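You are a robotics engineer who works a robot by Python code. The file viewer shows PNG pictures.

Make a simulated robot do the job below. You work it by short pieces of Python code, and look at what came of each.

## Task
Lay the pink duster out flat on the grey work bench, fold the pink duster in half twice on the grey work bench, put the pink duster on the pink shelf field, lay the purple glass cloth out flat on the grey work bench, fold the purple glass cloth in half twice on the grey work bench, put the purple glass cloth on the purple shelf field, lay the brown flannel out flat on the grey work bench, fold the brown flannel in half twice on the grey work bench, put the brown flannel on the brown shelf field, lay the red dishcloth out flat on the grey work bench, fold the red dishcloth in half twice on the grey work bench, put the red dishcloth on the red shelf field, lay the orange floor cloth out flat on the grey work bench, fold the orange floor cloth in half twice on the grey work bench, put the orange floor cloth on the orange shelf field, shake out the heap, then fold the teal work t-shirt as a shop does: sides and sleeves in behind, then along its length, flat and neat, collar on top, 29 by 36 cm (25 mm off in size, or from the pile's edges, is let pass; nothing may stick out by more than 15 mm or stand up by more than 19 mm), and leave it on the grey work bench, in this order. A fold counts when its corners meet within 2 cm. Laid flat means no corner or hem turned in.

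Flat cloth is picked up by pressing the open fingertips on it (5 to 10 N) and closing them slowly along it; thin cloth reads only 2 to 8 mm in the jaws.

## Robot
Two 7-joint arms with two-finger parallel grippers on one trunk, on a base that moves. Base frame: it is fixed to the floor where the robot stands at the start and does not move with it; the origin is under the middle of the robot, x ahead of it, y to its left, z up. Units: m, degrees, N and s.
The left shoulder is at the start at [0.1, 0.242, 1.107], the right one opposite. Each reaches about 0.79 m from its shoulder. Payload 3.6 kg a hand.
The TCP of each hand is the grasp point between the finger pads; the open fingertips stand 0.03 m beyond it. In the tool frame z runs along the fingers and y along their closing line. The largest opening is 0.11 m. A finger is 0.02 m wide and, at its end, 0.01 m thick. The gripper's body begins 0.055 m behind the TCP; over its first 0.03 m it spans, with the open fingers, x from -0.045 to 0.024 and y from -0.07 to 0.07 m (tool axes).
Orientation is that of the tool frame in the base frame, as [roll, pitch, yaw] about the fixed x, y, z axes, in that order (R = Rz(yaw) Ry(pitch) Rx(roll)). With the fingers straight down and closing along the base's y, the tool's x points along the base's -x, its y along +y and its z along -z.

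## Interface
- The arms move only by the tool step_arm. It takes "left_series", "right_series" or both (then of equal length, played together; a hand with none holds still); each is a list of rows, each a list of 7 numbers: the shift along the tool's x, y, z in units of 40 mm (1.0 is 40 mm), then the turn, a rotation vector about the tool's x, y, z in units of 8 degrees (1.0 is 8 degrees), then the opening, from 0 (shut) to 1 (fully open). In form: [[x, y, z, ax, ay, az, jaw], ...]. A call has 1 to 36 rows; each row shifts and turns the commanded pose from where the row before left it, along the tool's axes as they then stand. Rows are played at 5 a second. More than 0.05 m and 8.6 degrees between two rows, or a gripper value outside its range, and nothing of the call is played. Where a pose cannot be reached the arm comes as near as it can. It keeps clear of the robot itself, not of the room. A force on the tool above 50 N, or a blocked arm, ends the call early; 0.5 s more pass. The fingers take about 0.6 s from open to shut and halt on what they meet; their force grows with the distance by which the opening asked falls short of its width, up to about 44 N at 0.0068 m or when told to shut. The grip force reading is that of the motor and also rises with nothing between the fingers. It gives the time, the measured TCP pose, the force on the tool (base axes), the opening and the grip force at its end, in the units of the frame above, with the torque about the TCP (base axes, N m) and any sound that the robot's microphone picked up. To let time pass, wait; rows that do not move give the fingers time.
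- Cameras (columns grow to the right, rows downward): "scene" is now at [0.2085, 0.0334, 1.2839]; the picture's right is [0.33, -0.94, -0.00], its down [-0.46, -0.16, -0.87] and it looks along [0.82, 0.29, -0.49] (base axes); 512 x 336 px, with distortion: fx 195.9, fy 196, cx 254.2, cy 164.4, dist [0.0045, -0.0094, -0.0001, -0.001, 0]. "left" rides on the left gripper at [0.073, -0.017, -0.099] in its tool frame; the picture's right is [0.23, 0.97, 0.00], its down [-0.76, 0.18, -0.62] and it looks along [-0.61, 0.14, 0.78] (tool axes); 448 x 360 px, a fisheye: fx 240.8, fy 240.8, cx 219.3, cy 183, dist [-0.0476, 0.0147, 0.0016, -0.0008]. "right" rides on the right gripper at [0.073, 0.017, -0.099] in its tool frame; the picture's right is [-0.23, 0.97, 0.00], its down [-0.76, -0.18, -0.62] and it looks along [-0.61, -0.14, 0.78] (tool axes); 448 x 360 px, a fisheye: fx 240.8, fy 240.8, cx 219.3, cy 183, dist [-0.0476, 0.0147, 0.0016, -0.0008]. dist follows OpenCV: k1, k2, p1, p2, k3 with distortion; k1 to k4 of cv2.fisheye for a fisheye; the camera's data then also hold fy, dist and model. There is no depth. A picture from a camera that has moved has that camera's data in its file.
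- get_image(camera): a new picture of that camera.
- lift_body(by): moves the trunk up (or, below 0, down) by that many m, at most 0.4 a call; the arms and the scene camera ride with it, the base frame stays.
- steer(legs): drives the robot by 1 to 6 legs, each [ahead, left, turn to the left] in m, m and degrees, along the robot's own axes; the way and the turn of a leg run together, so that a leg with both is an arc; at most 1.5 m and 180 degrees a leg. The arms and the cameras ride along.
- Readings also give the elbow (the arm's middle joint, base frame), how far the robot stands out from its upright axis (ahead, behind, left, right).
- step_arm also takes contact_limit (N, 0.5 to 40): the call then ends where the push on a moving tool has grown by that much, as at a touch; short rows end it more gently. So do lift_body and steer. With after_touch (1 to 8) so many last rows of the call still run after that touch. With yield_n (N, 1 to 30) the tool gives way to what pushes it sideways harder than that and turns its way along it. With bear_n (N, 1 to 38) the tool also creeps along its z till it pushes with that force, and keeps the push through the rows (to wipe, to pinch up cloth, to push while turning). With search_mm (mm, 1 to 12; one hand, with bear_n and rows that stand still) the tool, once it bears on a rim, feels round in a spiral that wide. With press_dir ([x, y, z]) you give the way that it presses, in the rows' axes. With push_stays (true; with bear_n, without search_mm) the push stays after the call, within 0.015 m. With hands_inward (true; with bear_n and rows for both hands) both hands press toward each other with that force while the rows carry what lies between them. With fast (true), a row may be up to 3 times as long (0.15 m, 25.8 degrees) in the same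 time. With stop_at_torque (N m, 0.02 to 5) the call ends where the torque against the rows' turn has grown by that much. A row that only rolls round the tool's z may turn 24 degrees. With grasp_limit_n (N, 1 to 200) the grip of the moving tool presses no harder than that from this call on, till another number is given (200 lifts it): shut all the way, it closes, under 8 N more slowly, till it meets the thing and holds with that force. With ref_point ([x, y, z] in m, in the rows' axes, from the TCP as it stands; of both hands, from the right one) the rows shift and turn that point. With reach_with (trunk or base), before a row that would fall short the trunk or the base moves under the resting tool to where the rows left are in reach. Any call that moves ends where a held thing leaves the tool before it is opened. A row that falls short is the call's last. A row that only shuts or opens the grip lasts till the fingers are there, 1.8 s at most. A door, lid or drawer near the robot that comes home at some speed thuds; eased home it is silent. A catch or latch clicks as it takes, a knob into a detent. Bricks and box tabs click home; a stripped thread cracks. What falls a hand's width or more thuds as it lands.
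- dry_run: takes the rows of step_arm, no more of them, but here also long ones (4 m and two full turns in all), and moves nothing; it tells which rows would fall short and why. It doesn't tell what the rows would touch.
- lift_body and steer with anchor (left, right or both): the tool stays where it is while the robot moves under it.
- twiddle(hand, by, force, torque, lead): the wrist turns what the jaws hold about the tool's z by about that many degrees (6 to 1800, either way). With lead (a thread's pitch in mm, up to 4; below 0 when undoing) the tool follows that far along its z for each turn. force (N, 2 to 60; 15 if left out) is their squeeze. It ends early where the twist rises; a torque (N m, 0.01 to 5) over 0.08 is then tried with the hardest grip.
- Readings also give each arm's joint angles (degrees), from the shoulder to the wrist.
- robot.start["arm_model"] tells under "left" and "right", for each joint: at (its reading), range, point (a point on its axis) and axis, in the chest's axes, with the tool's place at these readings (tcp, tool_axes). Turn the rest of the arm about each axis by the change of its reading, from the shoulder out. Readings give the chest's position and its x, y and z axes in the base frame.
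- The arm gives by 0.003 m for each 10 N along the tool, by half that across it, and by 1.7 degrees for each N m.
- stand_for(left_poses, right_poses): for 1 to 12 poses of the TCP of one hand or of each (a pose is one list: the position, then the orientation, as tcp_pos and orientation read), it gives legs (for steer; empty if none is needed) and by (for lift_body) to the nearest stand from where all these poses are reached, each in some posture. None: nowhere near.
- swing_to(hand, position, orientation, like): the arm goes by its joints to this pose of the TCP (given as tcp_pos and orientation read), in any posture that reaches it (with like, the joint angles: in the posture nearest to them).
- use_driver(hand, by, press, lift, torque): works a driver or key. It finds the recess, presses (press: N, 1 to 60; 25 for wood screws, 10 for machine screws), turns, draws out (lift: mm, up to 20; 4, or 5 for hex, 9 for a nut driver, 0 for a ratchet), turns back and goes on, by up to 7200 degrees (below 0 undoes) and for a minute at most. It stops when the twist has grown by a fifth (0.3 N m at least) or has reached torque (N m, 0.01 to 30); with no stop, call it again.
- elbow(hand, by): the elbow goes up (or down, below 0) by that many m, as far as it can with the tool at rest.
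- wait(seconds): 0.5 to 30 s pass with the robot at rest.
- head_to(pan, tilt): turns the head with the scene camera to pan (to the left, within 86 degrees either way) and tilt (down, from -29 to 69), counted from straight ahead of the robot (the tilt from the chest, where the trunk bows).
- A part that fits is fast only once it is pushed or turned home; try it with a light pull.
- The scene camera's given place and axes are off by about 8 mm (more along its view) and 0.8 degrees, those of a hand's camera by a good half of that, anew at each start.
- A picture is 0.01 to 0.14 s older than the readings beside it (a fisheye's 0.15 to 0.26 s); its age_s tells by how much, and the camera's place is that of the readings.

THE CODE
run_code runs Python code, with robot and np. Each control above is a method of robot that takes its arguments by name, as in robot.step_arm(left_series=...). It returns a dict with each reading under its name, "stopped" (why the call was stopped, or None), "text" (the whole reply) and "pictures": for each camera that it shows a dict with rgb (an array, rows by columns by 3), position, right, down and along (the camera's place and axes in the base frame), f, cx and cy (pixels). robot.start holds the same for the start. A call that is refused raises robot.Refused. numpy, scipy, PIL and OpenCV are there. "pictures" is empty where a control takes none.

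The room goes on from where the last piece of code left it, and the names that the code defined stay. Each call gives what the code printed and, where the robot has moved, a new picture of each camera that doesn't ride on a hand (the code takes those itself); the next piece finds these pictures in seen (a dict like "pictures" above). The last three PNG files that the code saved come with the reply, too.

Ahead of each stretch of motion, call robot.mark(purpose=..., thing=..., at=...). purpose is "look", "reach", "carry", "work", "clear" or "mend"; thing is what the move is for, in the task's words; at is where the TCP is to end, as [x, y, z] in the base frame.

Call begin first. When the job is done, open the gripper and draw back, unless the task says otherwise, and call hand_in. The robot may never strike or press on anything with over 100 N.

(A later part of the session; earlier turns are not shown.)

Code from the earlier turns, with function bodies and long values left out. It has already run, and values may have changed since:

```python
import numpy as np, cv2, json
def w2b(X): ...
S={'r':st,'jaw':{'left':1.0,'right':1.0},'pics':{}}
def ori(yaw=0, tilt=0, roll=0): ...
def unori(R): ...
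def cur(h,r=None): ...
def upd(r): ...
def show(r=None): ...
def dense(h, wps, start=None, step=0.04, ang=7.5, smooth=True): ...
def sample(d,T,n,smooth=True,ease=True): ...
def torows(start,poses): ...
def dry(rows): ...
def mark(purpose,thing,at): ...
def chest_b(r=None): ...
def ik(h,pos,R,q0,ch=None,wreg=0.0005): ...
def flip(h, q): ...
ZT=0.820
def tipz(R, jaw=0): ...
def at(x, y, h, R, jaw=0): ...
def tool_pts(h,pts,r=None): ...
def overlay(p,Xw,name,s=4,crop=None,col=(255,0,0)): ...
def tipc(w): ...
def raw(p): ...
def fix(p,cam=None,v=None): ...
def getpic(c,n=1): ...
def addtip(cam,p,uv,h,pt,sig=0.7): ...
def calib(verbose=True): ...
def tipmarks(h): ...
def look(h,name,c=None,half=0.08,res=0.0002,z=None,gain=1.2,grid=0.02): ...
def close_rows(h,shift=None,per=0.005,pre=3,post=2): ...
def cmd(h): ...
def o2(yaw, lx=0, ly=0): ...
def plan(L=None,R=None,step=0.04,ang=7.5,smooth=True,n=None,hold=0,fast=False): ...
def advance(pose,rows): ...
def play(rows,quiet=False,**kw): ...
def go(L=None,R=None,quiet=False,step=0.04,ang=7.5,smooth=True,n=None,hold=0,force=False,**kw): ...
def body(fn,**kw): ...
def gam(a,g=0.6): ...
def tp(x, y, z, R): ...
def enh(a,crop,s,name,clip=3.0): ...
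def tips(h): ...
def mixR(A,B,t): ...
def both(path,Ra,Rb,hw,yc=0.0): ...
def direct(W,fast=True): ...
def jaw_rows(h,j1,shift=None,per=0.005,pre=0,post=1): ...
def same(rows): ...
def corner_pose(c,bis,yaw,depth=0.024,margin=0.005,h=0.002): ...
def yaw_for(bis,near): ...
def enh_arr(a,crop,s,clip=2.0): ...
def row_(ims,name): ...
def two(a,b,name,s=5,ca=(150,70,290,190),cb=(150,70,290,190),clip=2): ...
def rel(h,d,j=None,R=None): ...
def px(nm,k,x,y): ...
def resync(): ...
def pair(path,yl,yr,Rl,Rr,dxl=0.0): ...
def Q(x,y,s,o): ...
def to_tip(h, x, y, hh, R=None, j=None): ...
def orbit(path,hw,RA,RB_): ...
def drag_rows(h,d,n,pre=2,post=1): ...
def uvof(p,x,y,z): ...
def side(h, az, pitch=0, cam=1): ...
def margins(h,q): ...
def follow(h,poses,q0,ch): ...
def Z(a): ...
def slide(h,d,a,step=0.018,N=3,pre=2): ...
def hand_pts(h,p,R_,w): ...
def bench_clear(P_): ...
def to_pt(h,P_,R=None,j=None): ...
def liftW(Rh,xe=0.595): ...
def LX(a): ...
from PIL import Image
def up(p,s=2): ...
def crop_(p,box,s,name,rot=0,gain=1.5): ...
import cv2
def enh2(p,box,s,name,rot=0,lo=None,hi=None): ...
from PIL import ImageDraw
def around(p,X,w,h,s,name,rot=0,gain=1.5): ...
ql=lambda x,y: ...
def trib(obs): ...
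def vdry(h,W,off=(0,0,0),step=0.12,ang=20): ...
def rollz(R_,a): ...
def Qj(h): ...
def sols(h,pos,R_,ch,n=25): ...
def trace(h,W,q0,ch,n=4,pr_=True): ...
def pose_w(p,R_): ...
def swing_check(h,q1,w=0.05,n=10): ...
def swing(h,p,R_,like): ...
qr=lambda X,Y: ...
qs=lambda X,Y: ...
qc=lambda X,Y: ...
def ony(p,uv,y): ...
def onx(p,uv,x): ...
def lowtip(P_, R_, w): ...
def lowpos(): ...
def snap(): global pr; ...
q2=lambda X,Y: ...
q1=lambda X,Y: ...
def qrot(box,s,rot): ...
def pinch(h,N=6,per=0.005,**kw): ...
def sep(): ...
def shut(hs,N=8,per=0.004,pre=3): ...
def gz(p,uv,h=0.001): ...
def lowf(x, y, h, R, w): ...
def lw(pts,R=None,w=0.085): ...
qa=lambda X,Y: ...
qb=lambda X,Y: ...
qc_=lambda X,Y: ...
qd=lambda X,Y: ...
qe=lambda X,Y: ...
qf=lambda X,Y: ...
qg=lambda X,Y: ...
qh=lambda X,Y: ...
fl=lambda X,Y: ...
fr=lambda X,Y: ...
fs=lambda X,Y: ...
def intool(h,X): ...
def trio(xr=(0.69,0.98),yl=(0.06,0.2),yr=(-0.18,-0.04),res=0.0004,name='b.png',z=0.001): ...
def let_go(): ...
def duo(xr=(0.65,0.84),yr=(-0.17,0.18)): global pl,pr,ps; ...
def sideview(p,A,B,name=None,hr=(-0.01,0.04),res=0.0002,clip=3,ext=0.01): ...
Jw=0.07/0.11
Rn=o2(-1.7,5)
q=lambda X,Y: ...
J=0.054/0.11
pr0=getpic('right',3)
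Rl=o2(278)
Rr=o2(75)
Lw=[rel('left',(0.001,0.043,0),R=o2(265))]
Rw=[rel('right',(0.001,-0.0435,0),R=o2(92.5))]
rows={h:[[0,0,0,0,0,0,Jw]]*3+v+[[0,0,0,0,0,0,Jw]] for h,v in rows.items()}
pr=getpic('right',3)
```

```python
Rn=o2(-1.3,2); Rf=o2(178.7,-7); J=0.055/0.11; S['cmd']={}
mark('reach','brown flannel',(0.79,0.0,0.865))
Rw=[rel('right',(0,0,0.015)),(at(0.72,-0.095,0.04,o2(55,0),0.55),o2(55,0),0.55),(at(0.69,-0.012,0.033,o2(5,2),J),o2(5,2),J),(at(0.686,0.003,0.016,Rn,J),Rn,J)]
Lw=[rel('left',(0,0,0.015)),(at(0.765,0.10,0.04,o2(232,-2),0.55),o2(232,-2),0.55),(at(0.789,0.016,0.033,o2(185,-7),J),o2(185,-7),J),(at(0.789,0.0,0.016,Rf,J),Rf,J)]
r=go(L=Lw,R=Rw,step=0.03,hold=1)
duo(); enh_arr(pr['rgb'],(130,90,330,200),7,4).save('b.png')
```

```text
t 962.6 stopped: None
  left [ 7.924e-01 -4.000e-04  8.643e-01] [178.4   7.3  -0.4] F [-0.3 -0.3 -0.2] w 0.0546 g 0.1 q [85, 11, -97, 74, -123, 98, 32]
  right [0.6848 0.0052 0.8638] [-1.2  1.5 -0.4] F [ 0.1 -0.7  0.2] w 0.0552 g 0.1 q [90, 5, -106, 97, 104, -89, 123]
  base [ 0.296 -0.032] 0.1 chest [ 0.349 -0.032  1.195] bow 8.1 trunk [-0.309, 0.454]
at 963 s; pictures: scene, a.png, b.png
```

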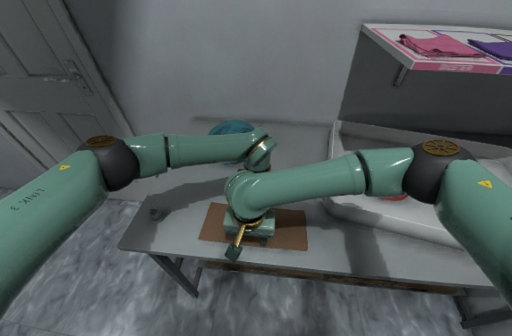

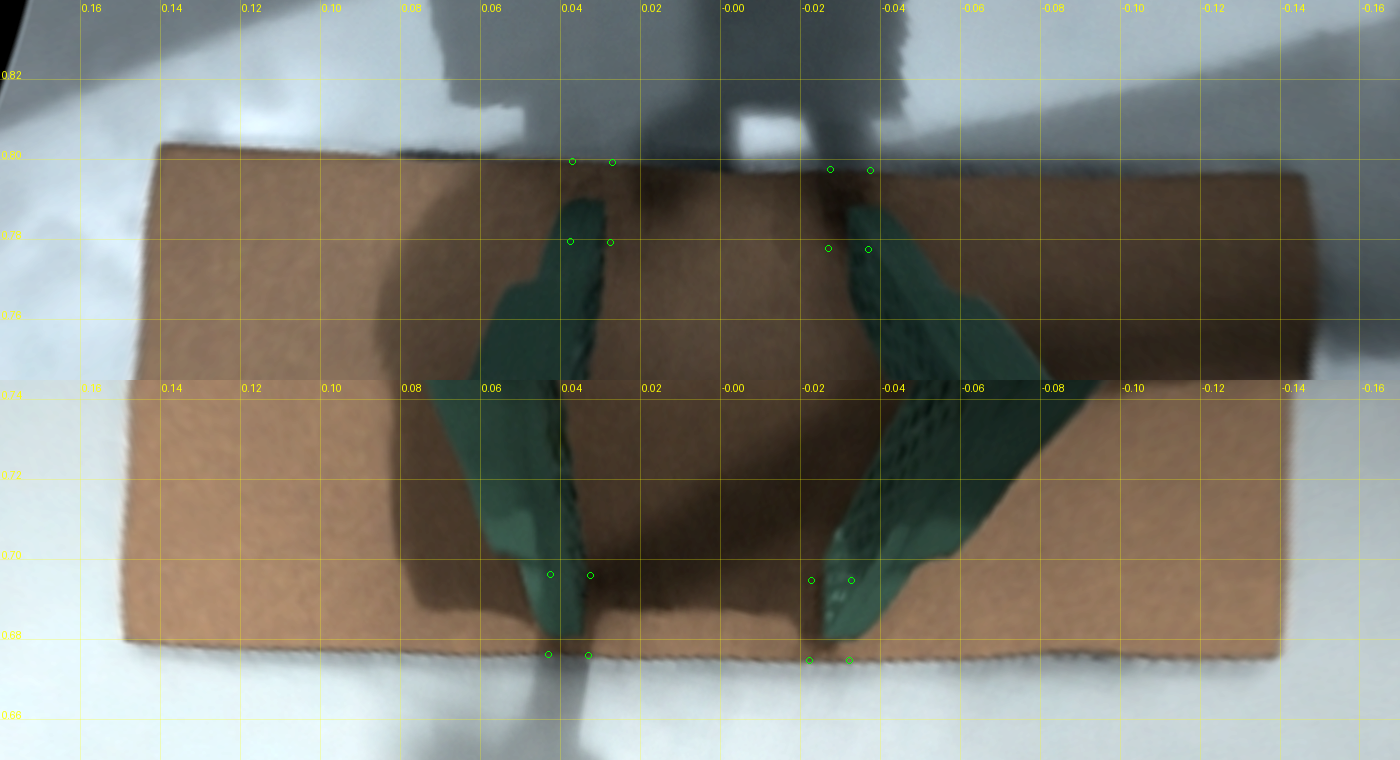

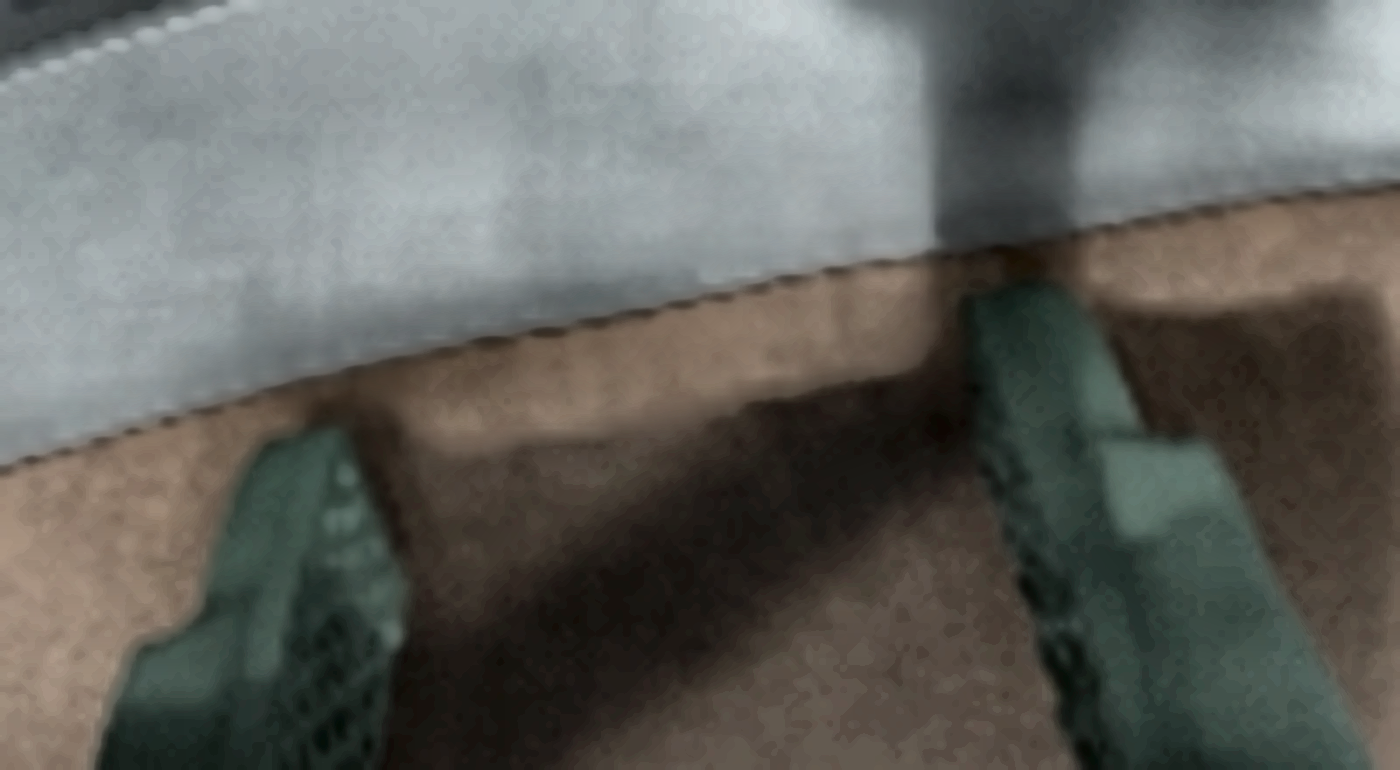

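```python
mark('work','brown flannel',(0.790,-0.002,0.853))
go(L=[to_tip('left',0.790,-0.002,0.003,Rf)],R=[to_tip('right',0.6865,0.004,0.003,Rn)],quiet=True,hold=1)
r=shut(['left','right'],N=6,per=0.0055,pre=4)
duo(); print(tips('left'),tips('right'))
enh_arr(pr['rgb'],(50,70,410,230),5,3).save('b.png')
```

```text
t 973.5 stopped: None
  left [ 0.7932 -0.0018  0.8522] [178.3   7.1  -0.3] F [-0.6  0.5  5.5] w 0.003 g 43.9 q [84, 10, -97, 72, -123, 96, 32]
  right [0.6854 0.0019 0.8524] [-1.3  1.7 -0.2] F [0.6 0.9 6.6] w 0.0021 g 43.7 q [88, 5, -107, 97, 102, -88, 123]
  base [ 0.296 -0.032] 0.1 chest [ 0.348 -0.032  1.196] bow 8.0 trunk [-0.309, 0.454]
[ 0.78947236 -0.00153446  0.82243045] [0.68628741 0.00181671 0.82241339]
at 973 s; pictures: scene, a.png, b.png
```

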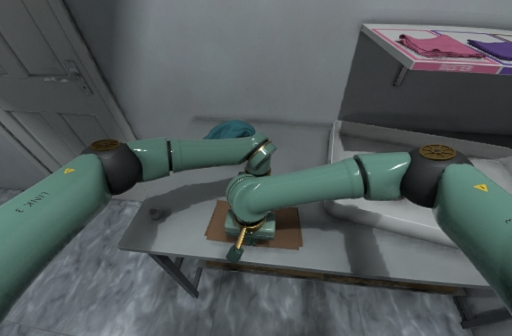

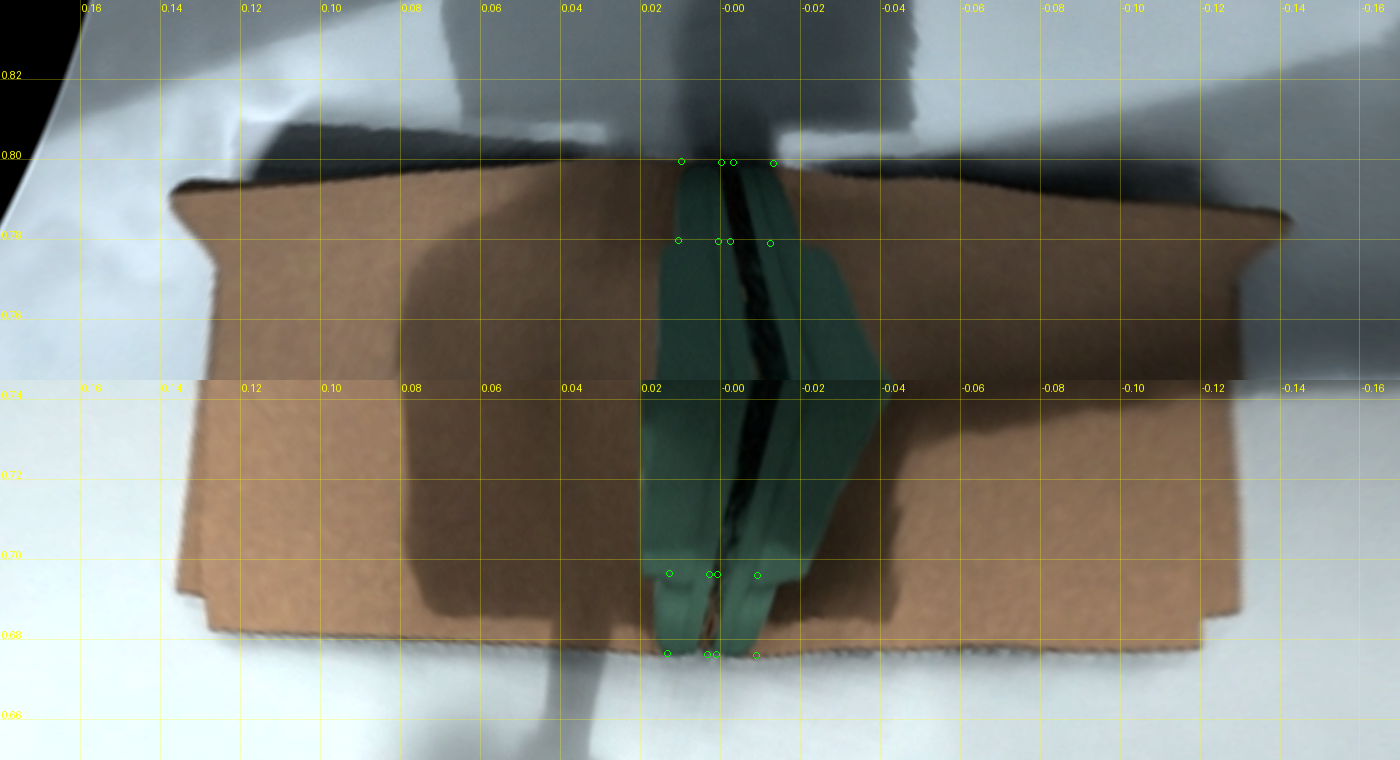

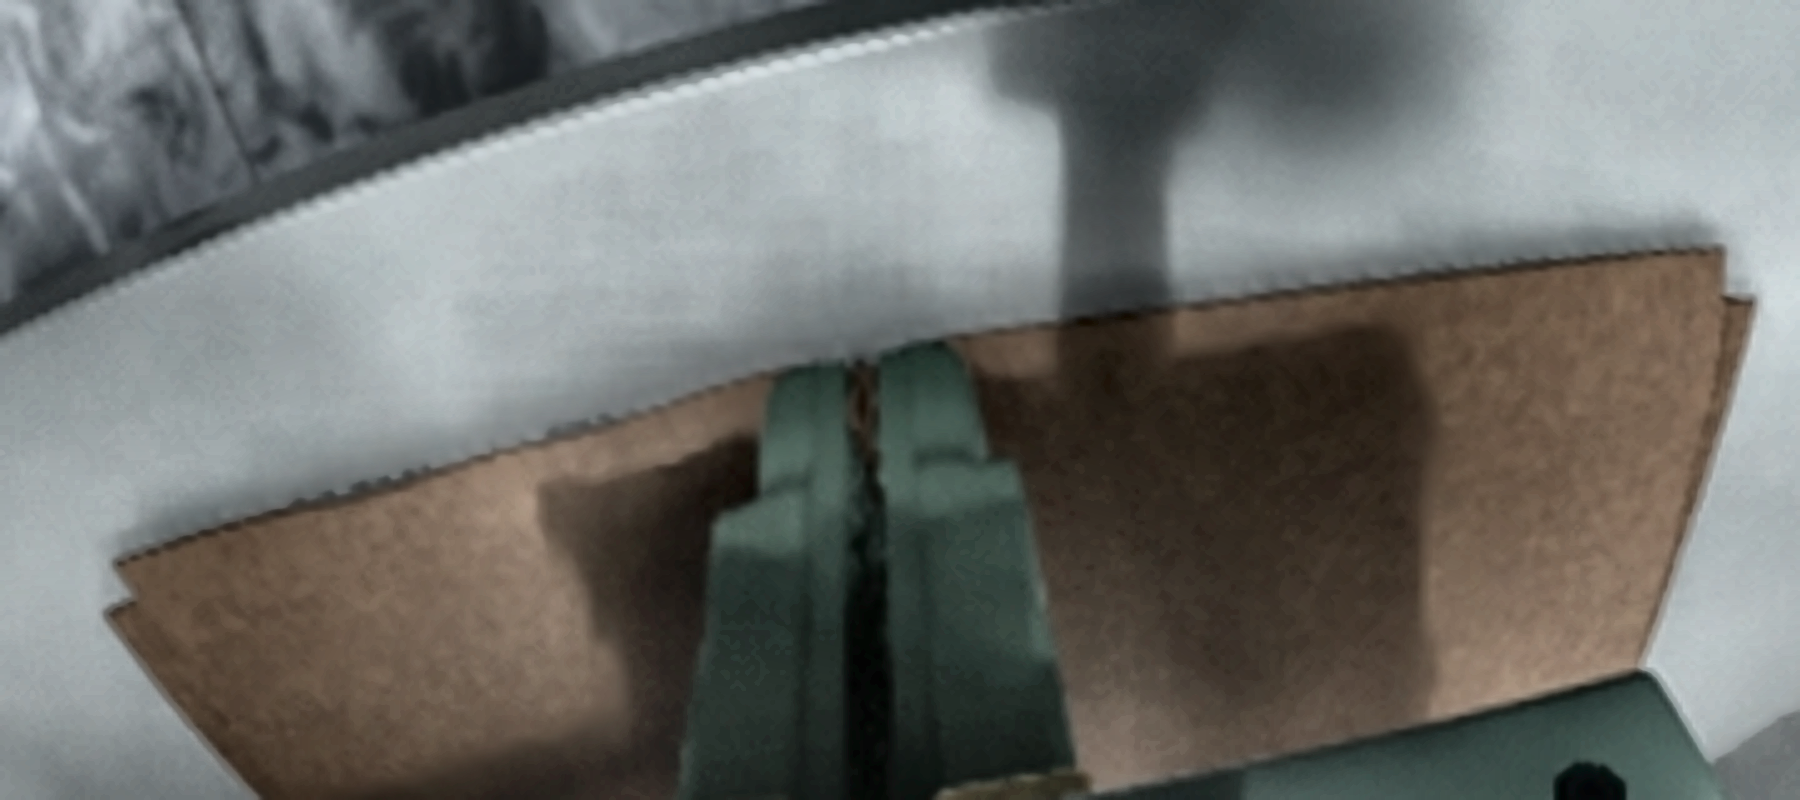

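```python
S['cmd']={}
mark('mend','brown flannel',(0.785,0.0,0.95))
tl=tips('left'); Rf2=o2(178.5,-20); Rn2=o2(-1.3,8)
go(L=[rel('left',(0,0,0.03)),to_pt('left',[0.787,-0.0015,ZT+0.095],Rf2,0)],R=[rel('right',(0,0,0.03),0.0),to_tip('right',0.675,0.002,0.105,Rn2,0.5)],step=0.015,hold=3)
ps=getpic('scene',3); pl=getpic('left',4); pr=getpic('right',5)
enh_arr(pr['rgb'],(90,30,370,230),5,3).save('a.png'); enh_arr(pl['rgb'],(70,30,350,230),5,3).save('b.png')
```

```text
t 975.7 stopped: None
  left [ 0.7977 -0.      0.9406] [178.3  19.7   0.9] F [ 1.2 -0.4 -0.9] w 0.003 g 44.0 q [94, 8, -97, 64, -111, 112, 17]
  right [0.672  0.0026 0.9541] [-1.2  8.1  0.3] F [ 0.3 -0.6  0.4] w 0.0544 g 0.1 q [103, 6, -104, 110, 110, -93, 134]
  base [ 0.296 -0.032] 0.1 chest [ 0.349 -0.031  1.196] bow 8.1 trunk [-0.309, 0.454]
at 976 s; pictures: scene, a.png, b.png
```

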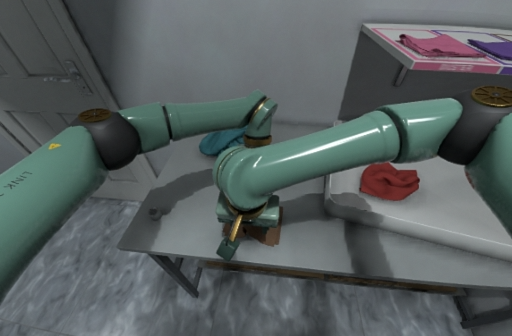

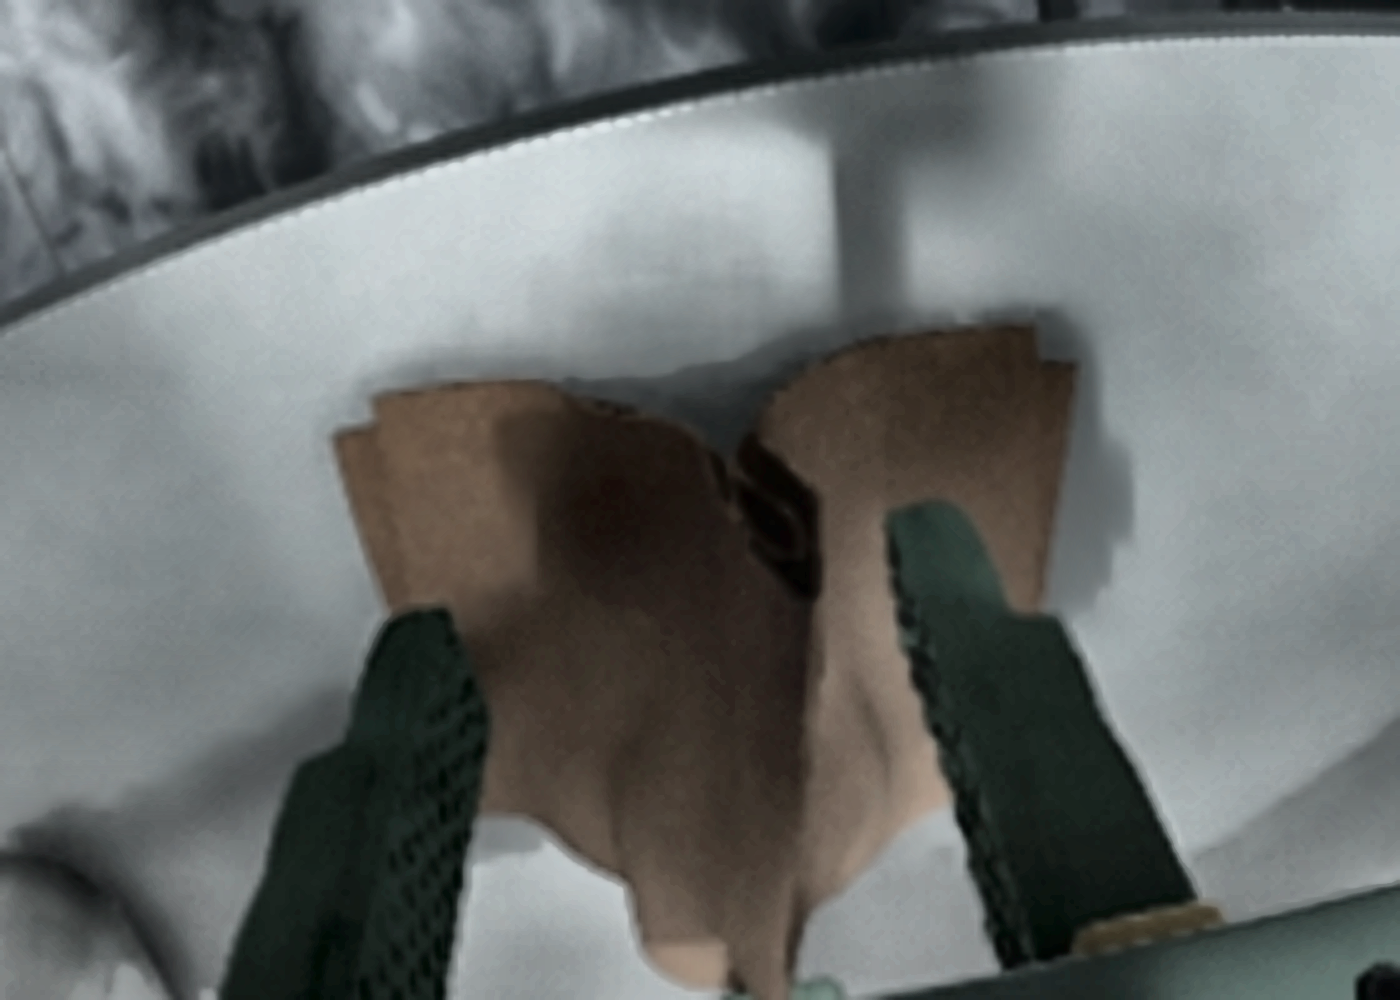

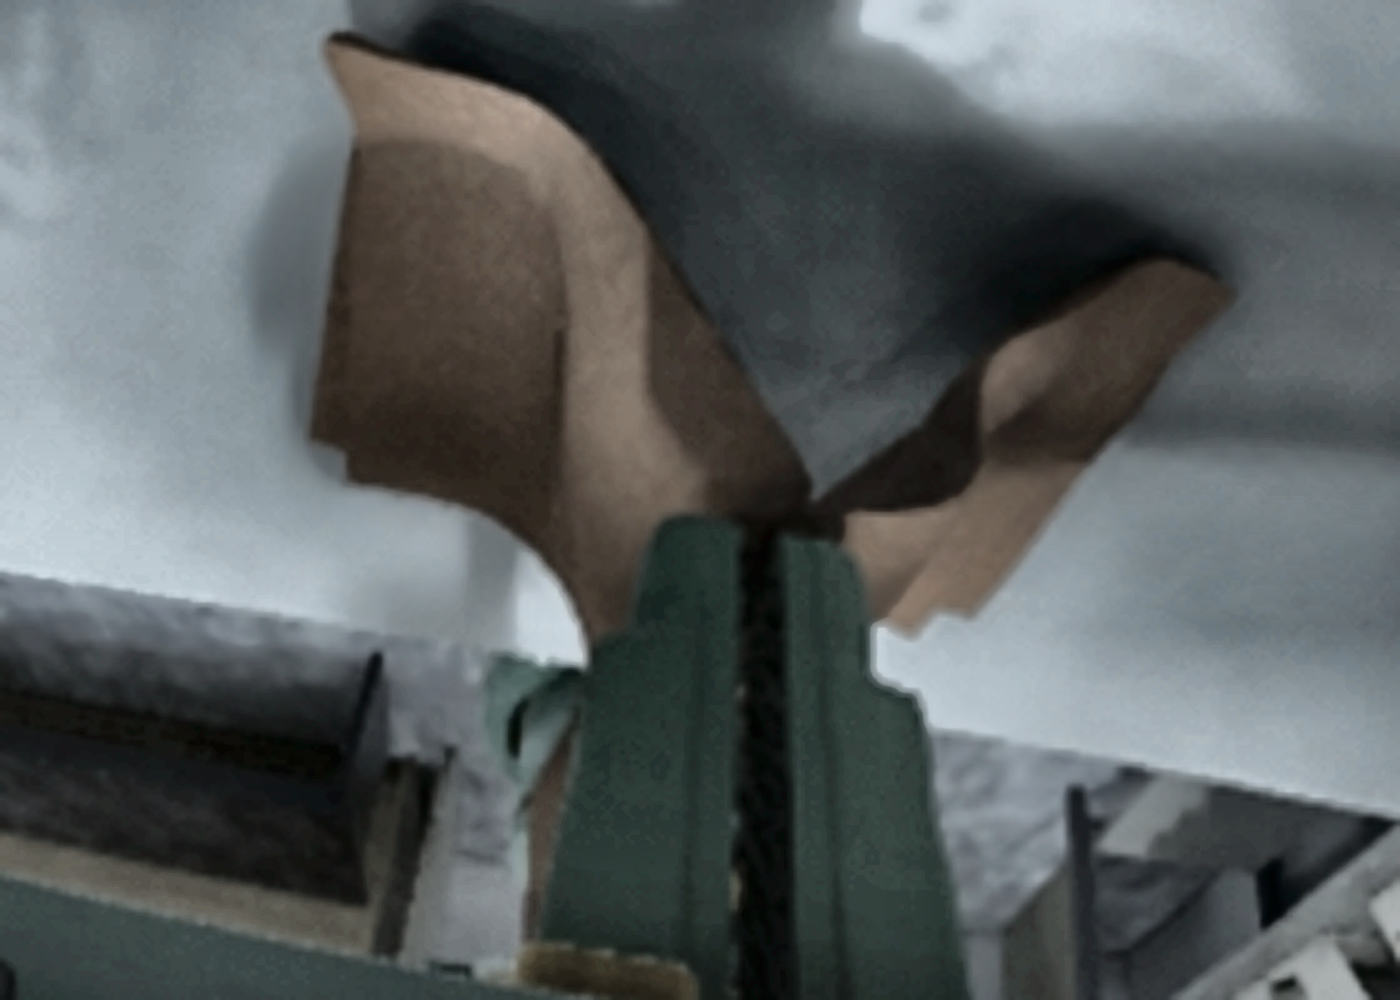

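```python
ps=getpic('scene',2); pl=getpic('left',3); pr=getpic('right',3)
show()
Image.fromarray(ps['rgb']).resize((1536,1008),Image.BICUBIC).save('a.png')
Image.fromarray(pl['rgb']).resize((1344,1080),Image.BICUBIC).save('b.png')
Image.fromarray(pr['rgb']).resize((1344,1080),Image.BICUBIC).save('c.png')
```

```text
t 975.7 stopped: None
  left [ 0.7977 -0.      0.9406] [178.3  19.7   0.9] F [ 1.2 -0.4 -0.9] w 0.003 g 44.0 q [94, 8, -97, 64, -111, 112, 17]
  right [0.672  0.0026 0.9541] [-1.2  8.1  0.3] F [ 0.3 -0.6  0.4] w 0.0544 g 0.1 q [103, 6, -104, 110, 110, -93, 134]
  base [ 0.296 -0.032] 0.1 chest [ 0.349 -0.031  1.196] bow 8.1 trunk [-0.309, 0.454]
at 976 s; pictures: a.png, b.png, c.png
```

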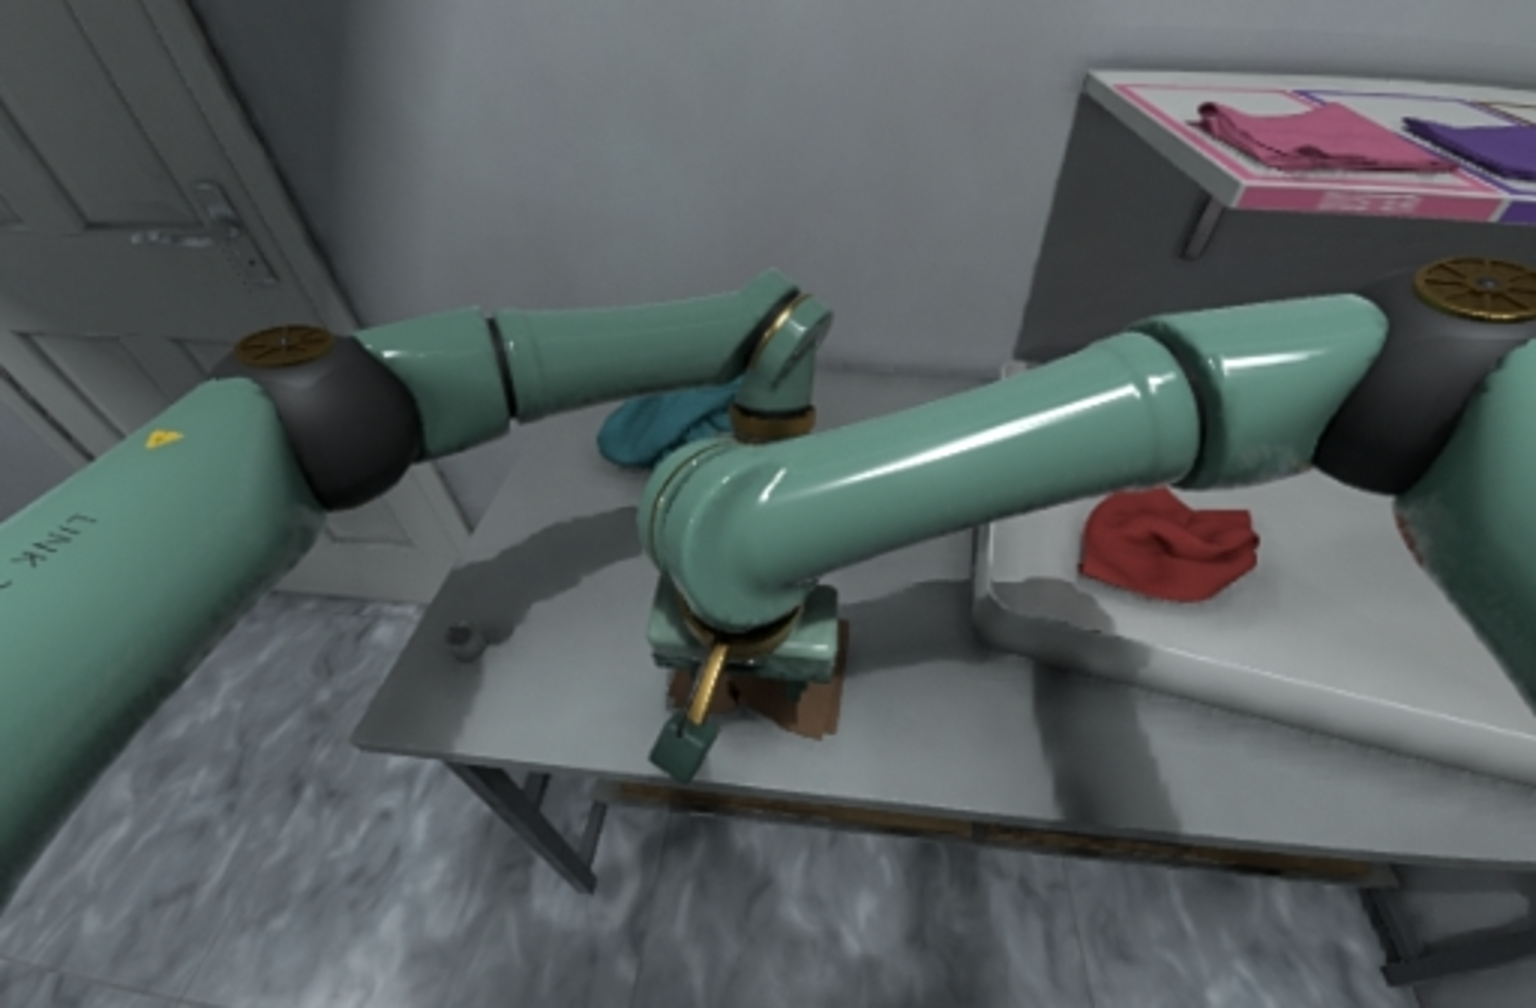

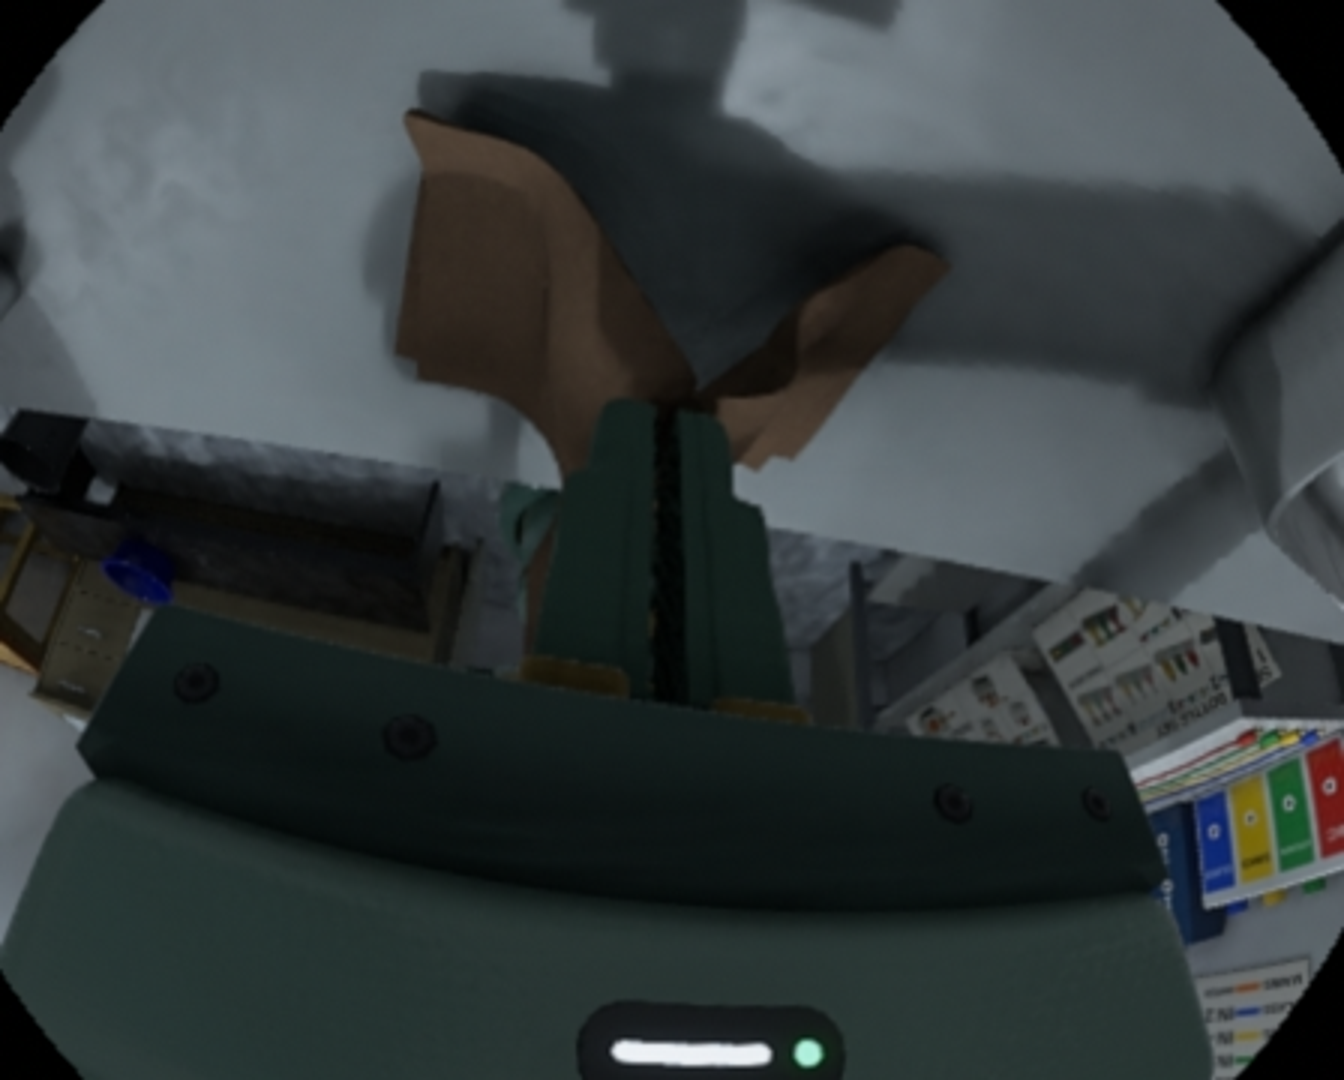

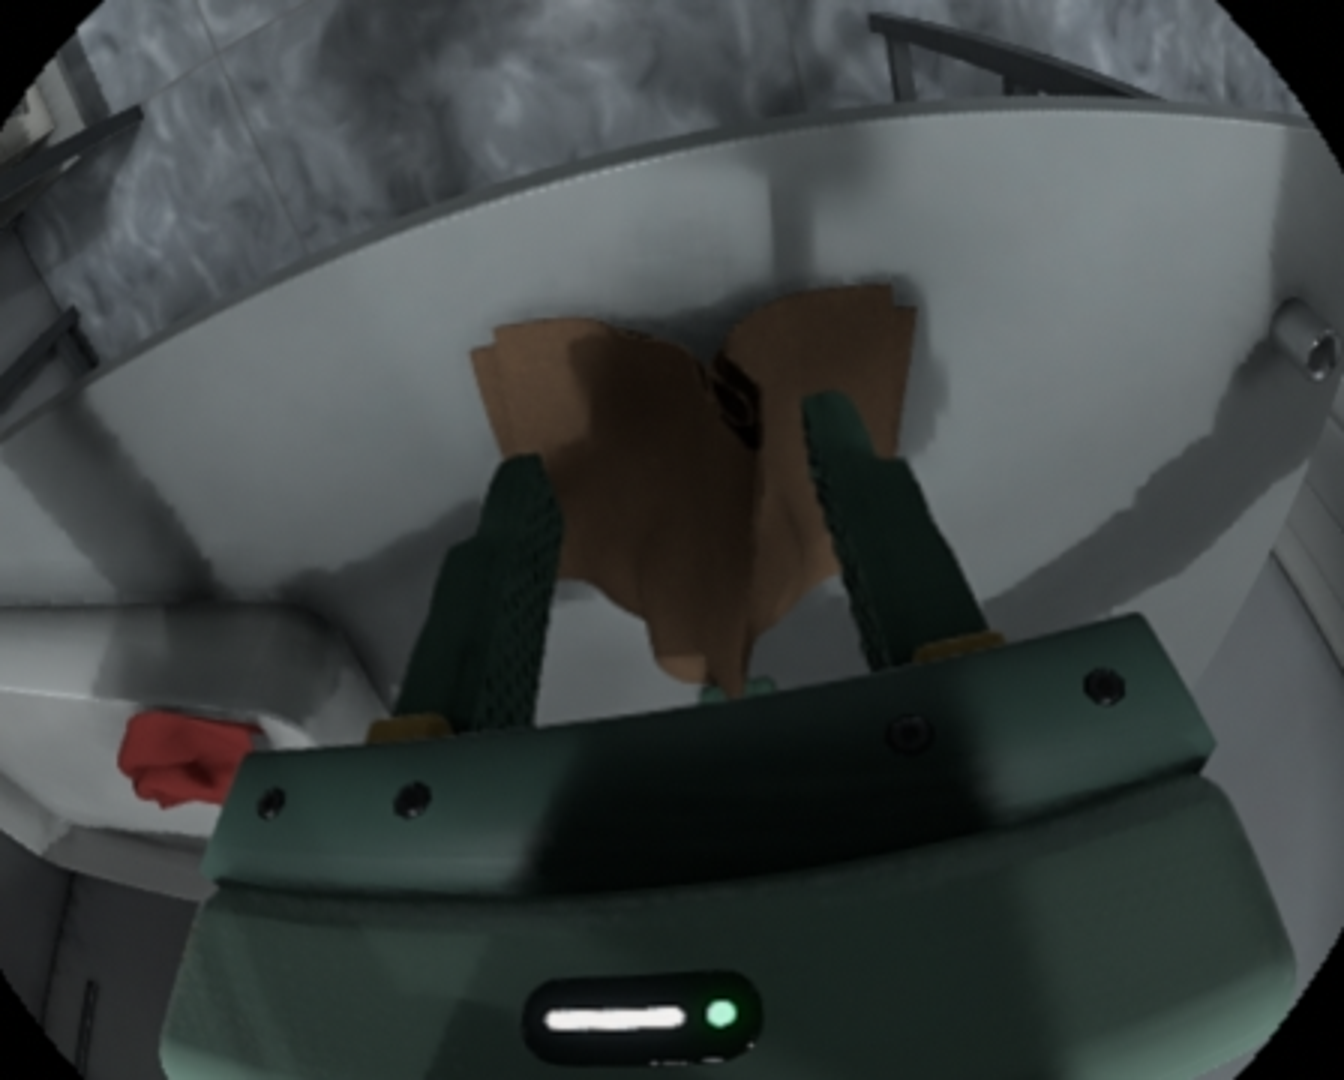

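```python
pr=getpic('right',8); ps=getpic('scene',8)
def gam(a,g=0.5): return np.clip(255*(a/255.)**g,0,255).astype(np.uint8)
def zoom(p,box,s,g=0.55,grid=10):
    a=gam(p['rgb'].astype(float),g)[box[1]:box[3],box[0]:box[2]]
    a=cv2.resize(a,None,fx=s,fy=s,interpolation=cv2.INTER_CUBIC)
    im=Image.fromarray(a); d=ImageDraw.Draw(im,'RGBA')
    if grid:
        for u in range(int(np.ceil(box[0]/grid))*grid,box[2],grid):
            c=(u-box[0]+0.5)*s; d.line([(c,0),(c,8)],fill=(255,255,0,255)); d.text((c+2,8),str(u),fill=(255,255,0,255))
        for v in range(int(np.ceil(box[1]/grid))*grid,box[3],grid):
            r=(v-box[1]+0.5)*s; d.line([(0,r),(8,r)],fill=(255,255,0,255)); d.text((10,r-5),str(v),fill=(255,255,0,255))
    return im
zoom(pr,(190,85,300,180),10,0.45).save('a.png')
zoom(ps,(210,205,300,260),12,0.5).save('b.png')
```

```text
at 976 s; pictures: a.png, b.png
```

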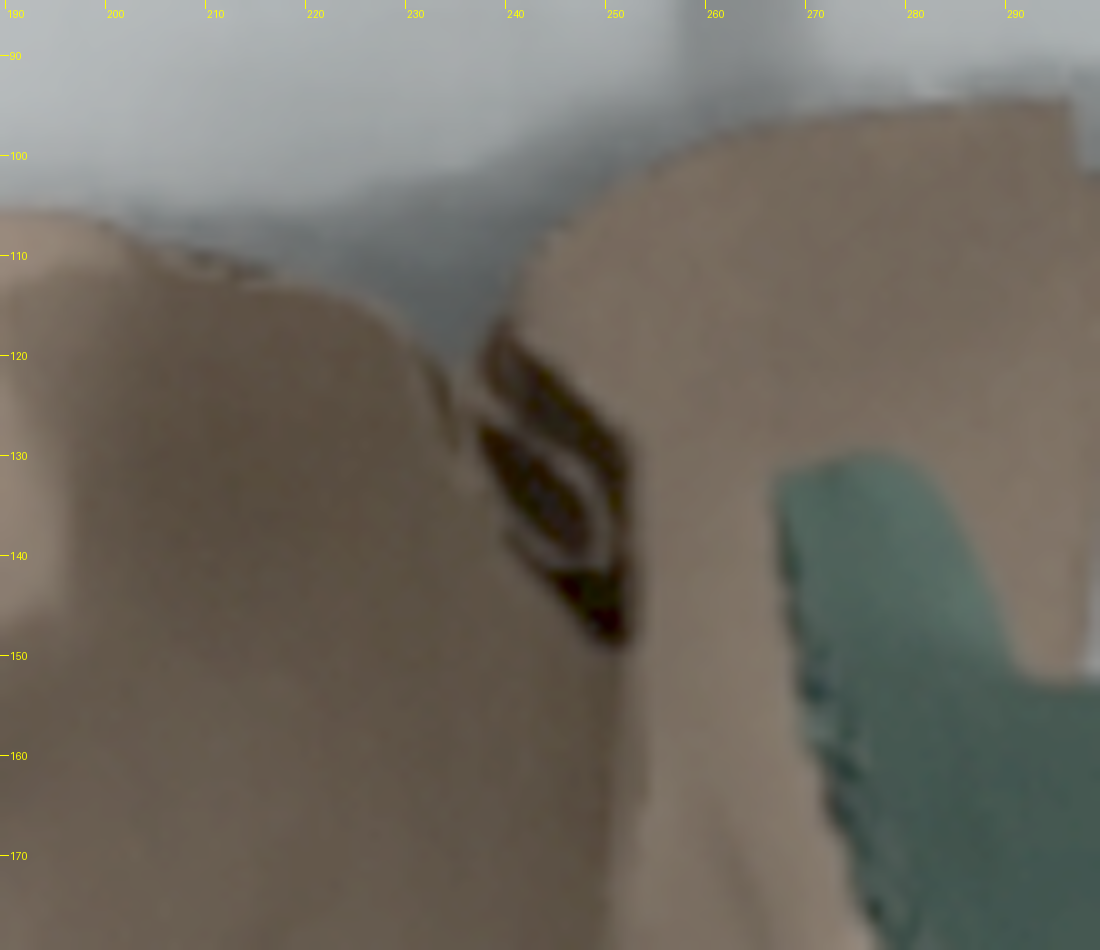

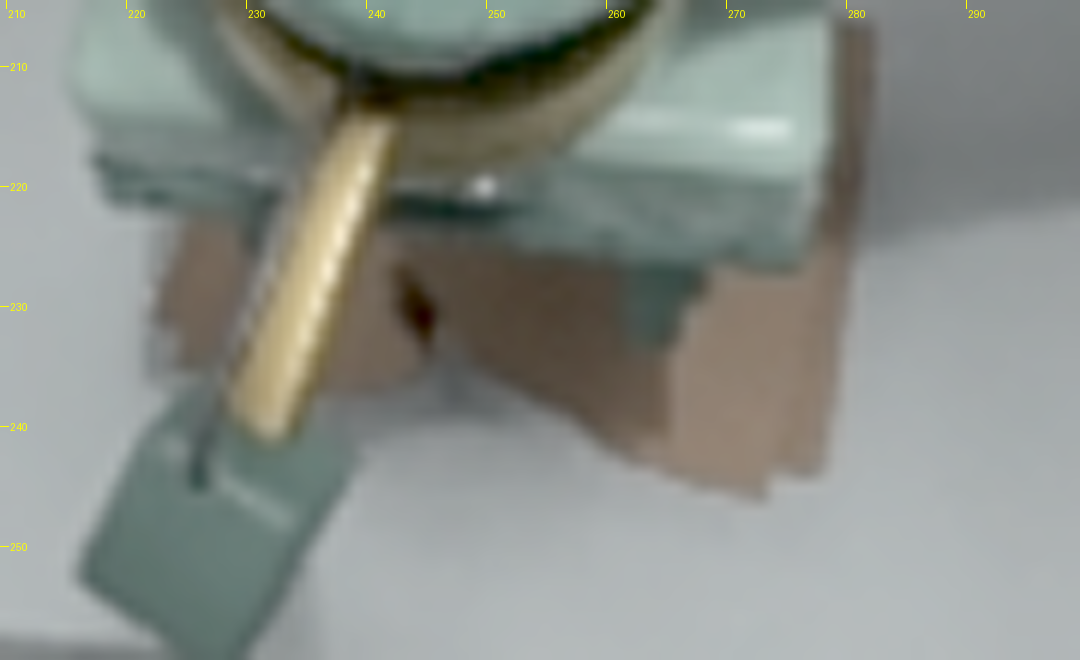

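```python
print(trib([(pr,(251,149)),(ps,(243,226))]))
print(w2b(pr['position']),w2b(ps['position']),w2b(pl['position']), tips('left'),tips('right'))
for uv in [(251,149),(249,141),(236,124)]:
    for h in (0.03,0.05,0.06,0.07,0.08,0.09):
        X=gz(pr,uv,h)[0]; print(uv,h,X.round(4),round(np.linalg.norm(X-tips('left')),4),uvof(ps,*X).round(1),uvof(pl,*X).round(1))
print('corners',gz(pr,[(165,109),(157,117),(297,95),(305,103)],0.003).round(4))
```

```text
(array([0.6819, 0.0218, 0.9162]), array([1.3, 0.4]))
[0.58049382 0.02017675 1.04075851] [ 0.46075708 -0.02582241  1.34850875] [0.89576952 0.01330068 1.00575942] [ 7.87591372e-01 -1.88573521e-04  9.12359368e-01] [0.67624249 0.00263557 0.9243997 ]
(251, 149) 0.03 [0.7351 0.0214 0.85  ] 0.0843 [246.9 220. ] [188.4 127.7]
(251, 149) 0.05 [0.7189 0.0213 0.87  ] 0.0835 [246.  221.7] [183.8 155.1]
(251, 149) 0.06 [0.7108 0.0212 0.88  ] 0.086 [245.6 222.6] [181.7 168.8]
(251, 149) 0.07 [0.7027 0.0211 0.89  ] 0.0903 [245.1 223.6] [179.7 182.4]
(251, 149) 0.08 [0.6946 0.0211 0.9   ] 0.0962 [244.5 224.6] [177.8 195.8]
(251, 149) 0.09 [0.6865 0.021  0.91  ] 0.1033 [244.  225.7] [176.  208.9]
(249, 141) 0.03 [0.7246 0.0211 0.85  ] 0.0912 [246.6 223.5] [187.6 135.3]
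(249, 141) 0.05 [0.7095 0.021  0.87  ] 0.0913 [245.7 225. ] [183.4 161.1]
(249, 141) 0.06 [0.7019 0.0209 0.88  ] 0.094 [245.3 225.8] [181.4 174. ]
(249, 141) 0.07 [0.6944 0.0209 0.89  ] 0.0982 [244.8 226.7] [179.5 186.9]
(249, 141) 0.08 [0.6868 0.0208 0.9   ] 0.1037 [244.2 227.6] [177.7 199.6]
(249, 141) 0.09 [0.6793 0.0208 0.91  ] 0.1104 [243.7 228.5] [176. 212.]
(236, 124) 0.03 [0.7018 0.0126 0.85  ] 0.1068 [248.8 231.5] [193.8 151.3]
(236, 124) 0.05 [0.6891 0.0134 0.87  ] 0.1081 [247.7 232.6] [189.3 173.9]
(236, 124) 0.06 [0.6827 0.0138 0.88  ] 0.1106 [247.2 233.1] [187.2 185.2]
(236, 124) 0.07 [0.6764 0.0142 0.89  ] 0.1143 [246.6 233.7] [185.1 196.6]
(236, 124) 0.08 [0.67   0.0146 0.9   ] 0.1191 [246.  234.3] [183.1 207.8]
(236, 124) 0.09 [0.6637 0.015  0.91  ] 0.1249 [245.3 235. ] [181.1 218.9]
corners [[ 0.6804 -0.0544  0.823 ]
 [ 0.6867 -0.0661  0.823 ]
 [ 0.6979  0.0808  0.823 ]
 [ 0.709   0.0891  0.823 ]]
at 976 s; pictures: none, as the robot has not moved
```

```python
mark('mend','brown flannel',(0.79,0.0,ZT+0.17))
go(L=[to_pt('left',(0.787,0.004,ZT+0.142))],R=[to_pt('right',(0.680,0.012,ZT+0.145),j=0.55)],step=0.012)
pr=getpic('right',4); ps=getpic('scene',4); pl=getpic('left',3)
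zoom(pr,(140,60,340,250),5,0.5).save('a.png'); zoom(ps,(200,180,300,260),10,0.5).save('b.png'); zoom(pl,(100,0,340,200),4,0.55).save('c.png')
```

```text
t 977.2 stopped: None
  left [0.796  0.0021 0.9904] [178.5  20.2   0.4] F [ 0.   0.5 -0.2] w 0.003 g 43.9 q [99, 8, -97, 66, -109, 118, 16]
  right [0.6748 0.0108 0.9947] [-1.2  8.   0.3] F [0.3 0.2 0.7] w 0.0624 g 0.1 q [107, 5, -100, 108, 117, -96, 134]
  base [ 0.296 -0.032] 0.1 chest [ 0.35  -0.032  1.197] bow 8.0 trunk [-0.309, 0.454]
at 978 s; pictures: scene, a.png, b.png, c.png
```

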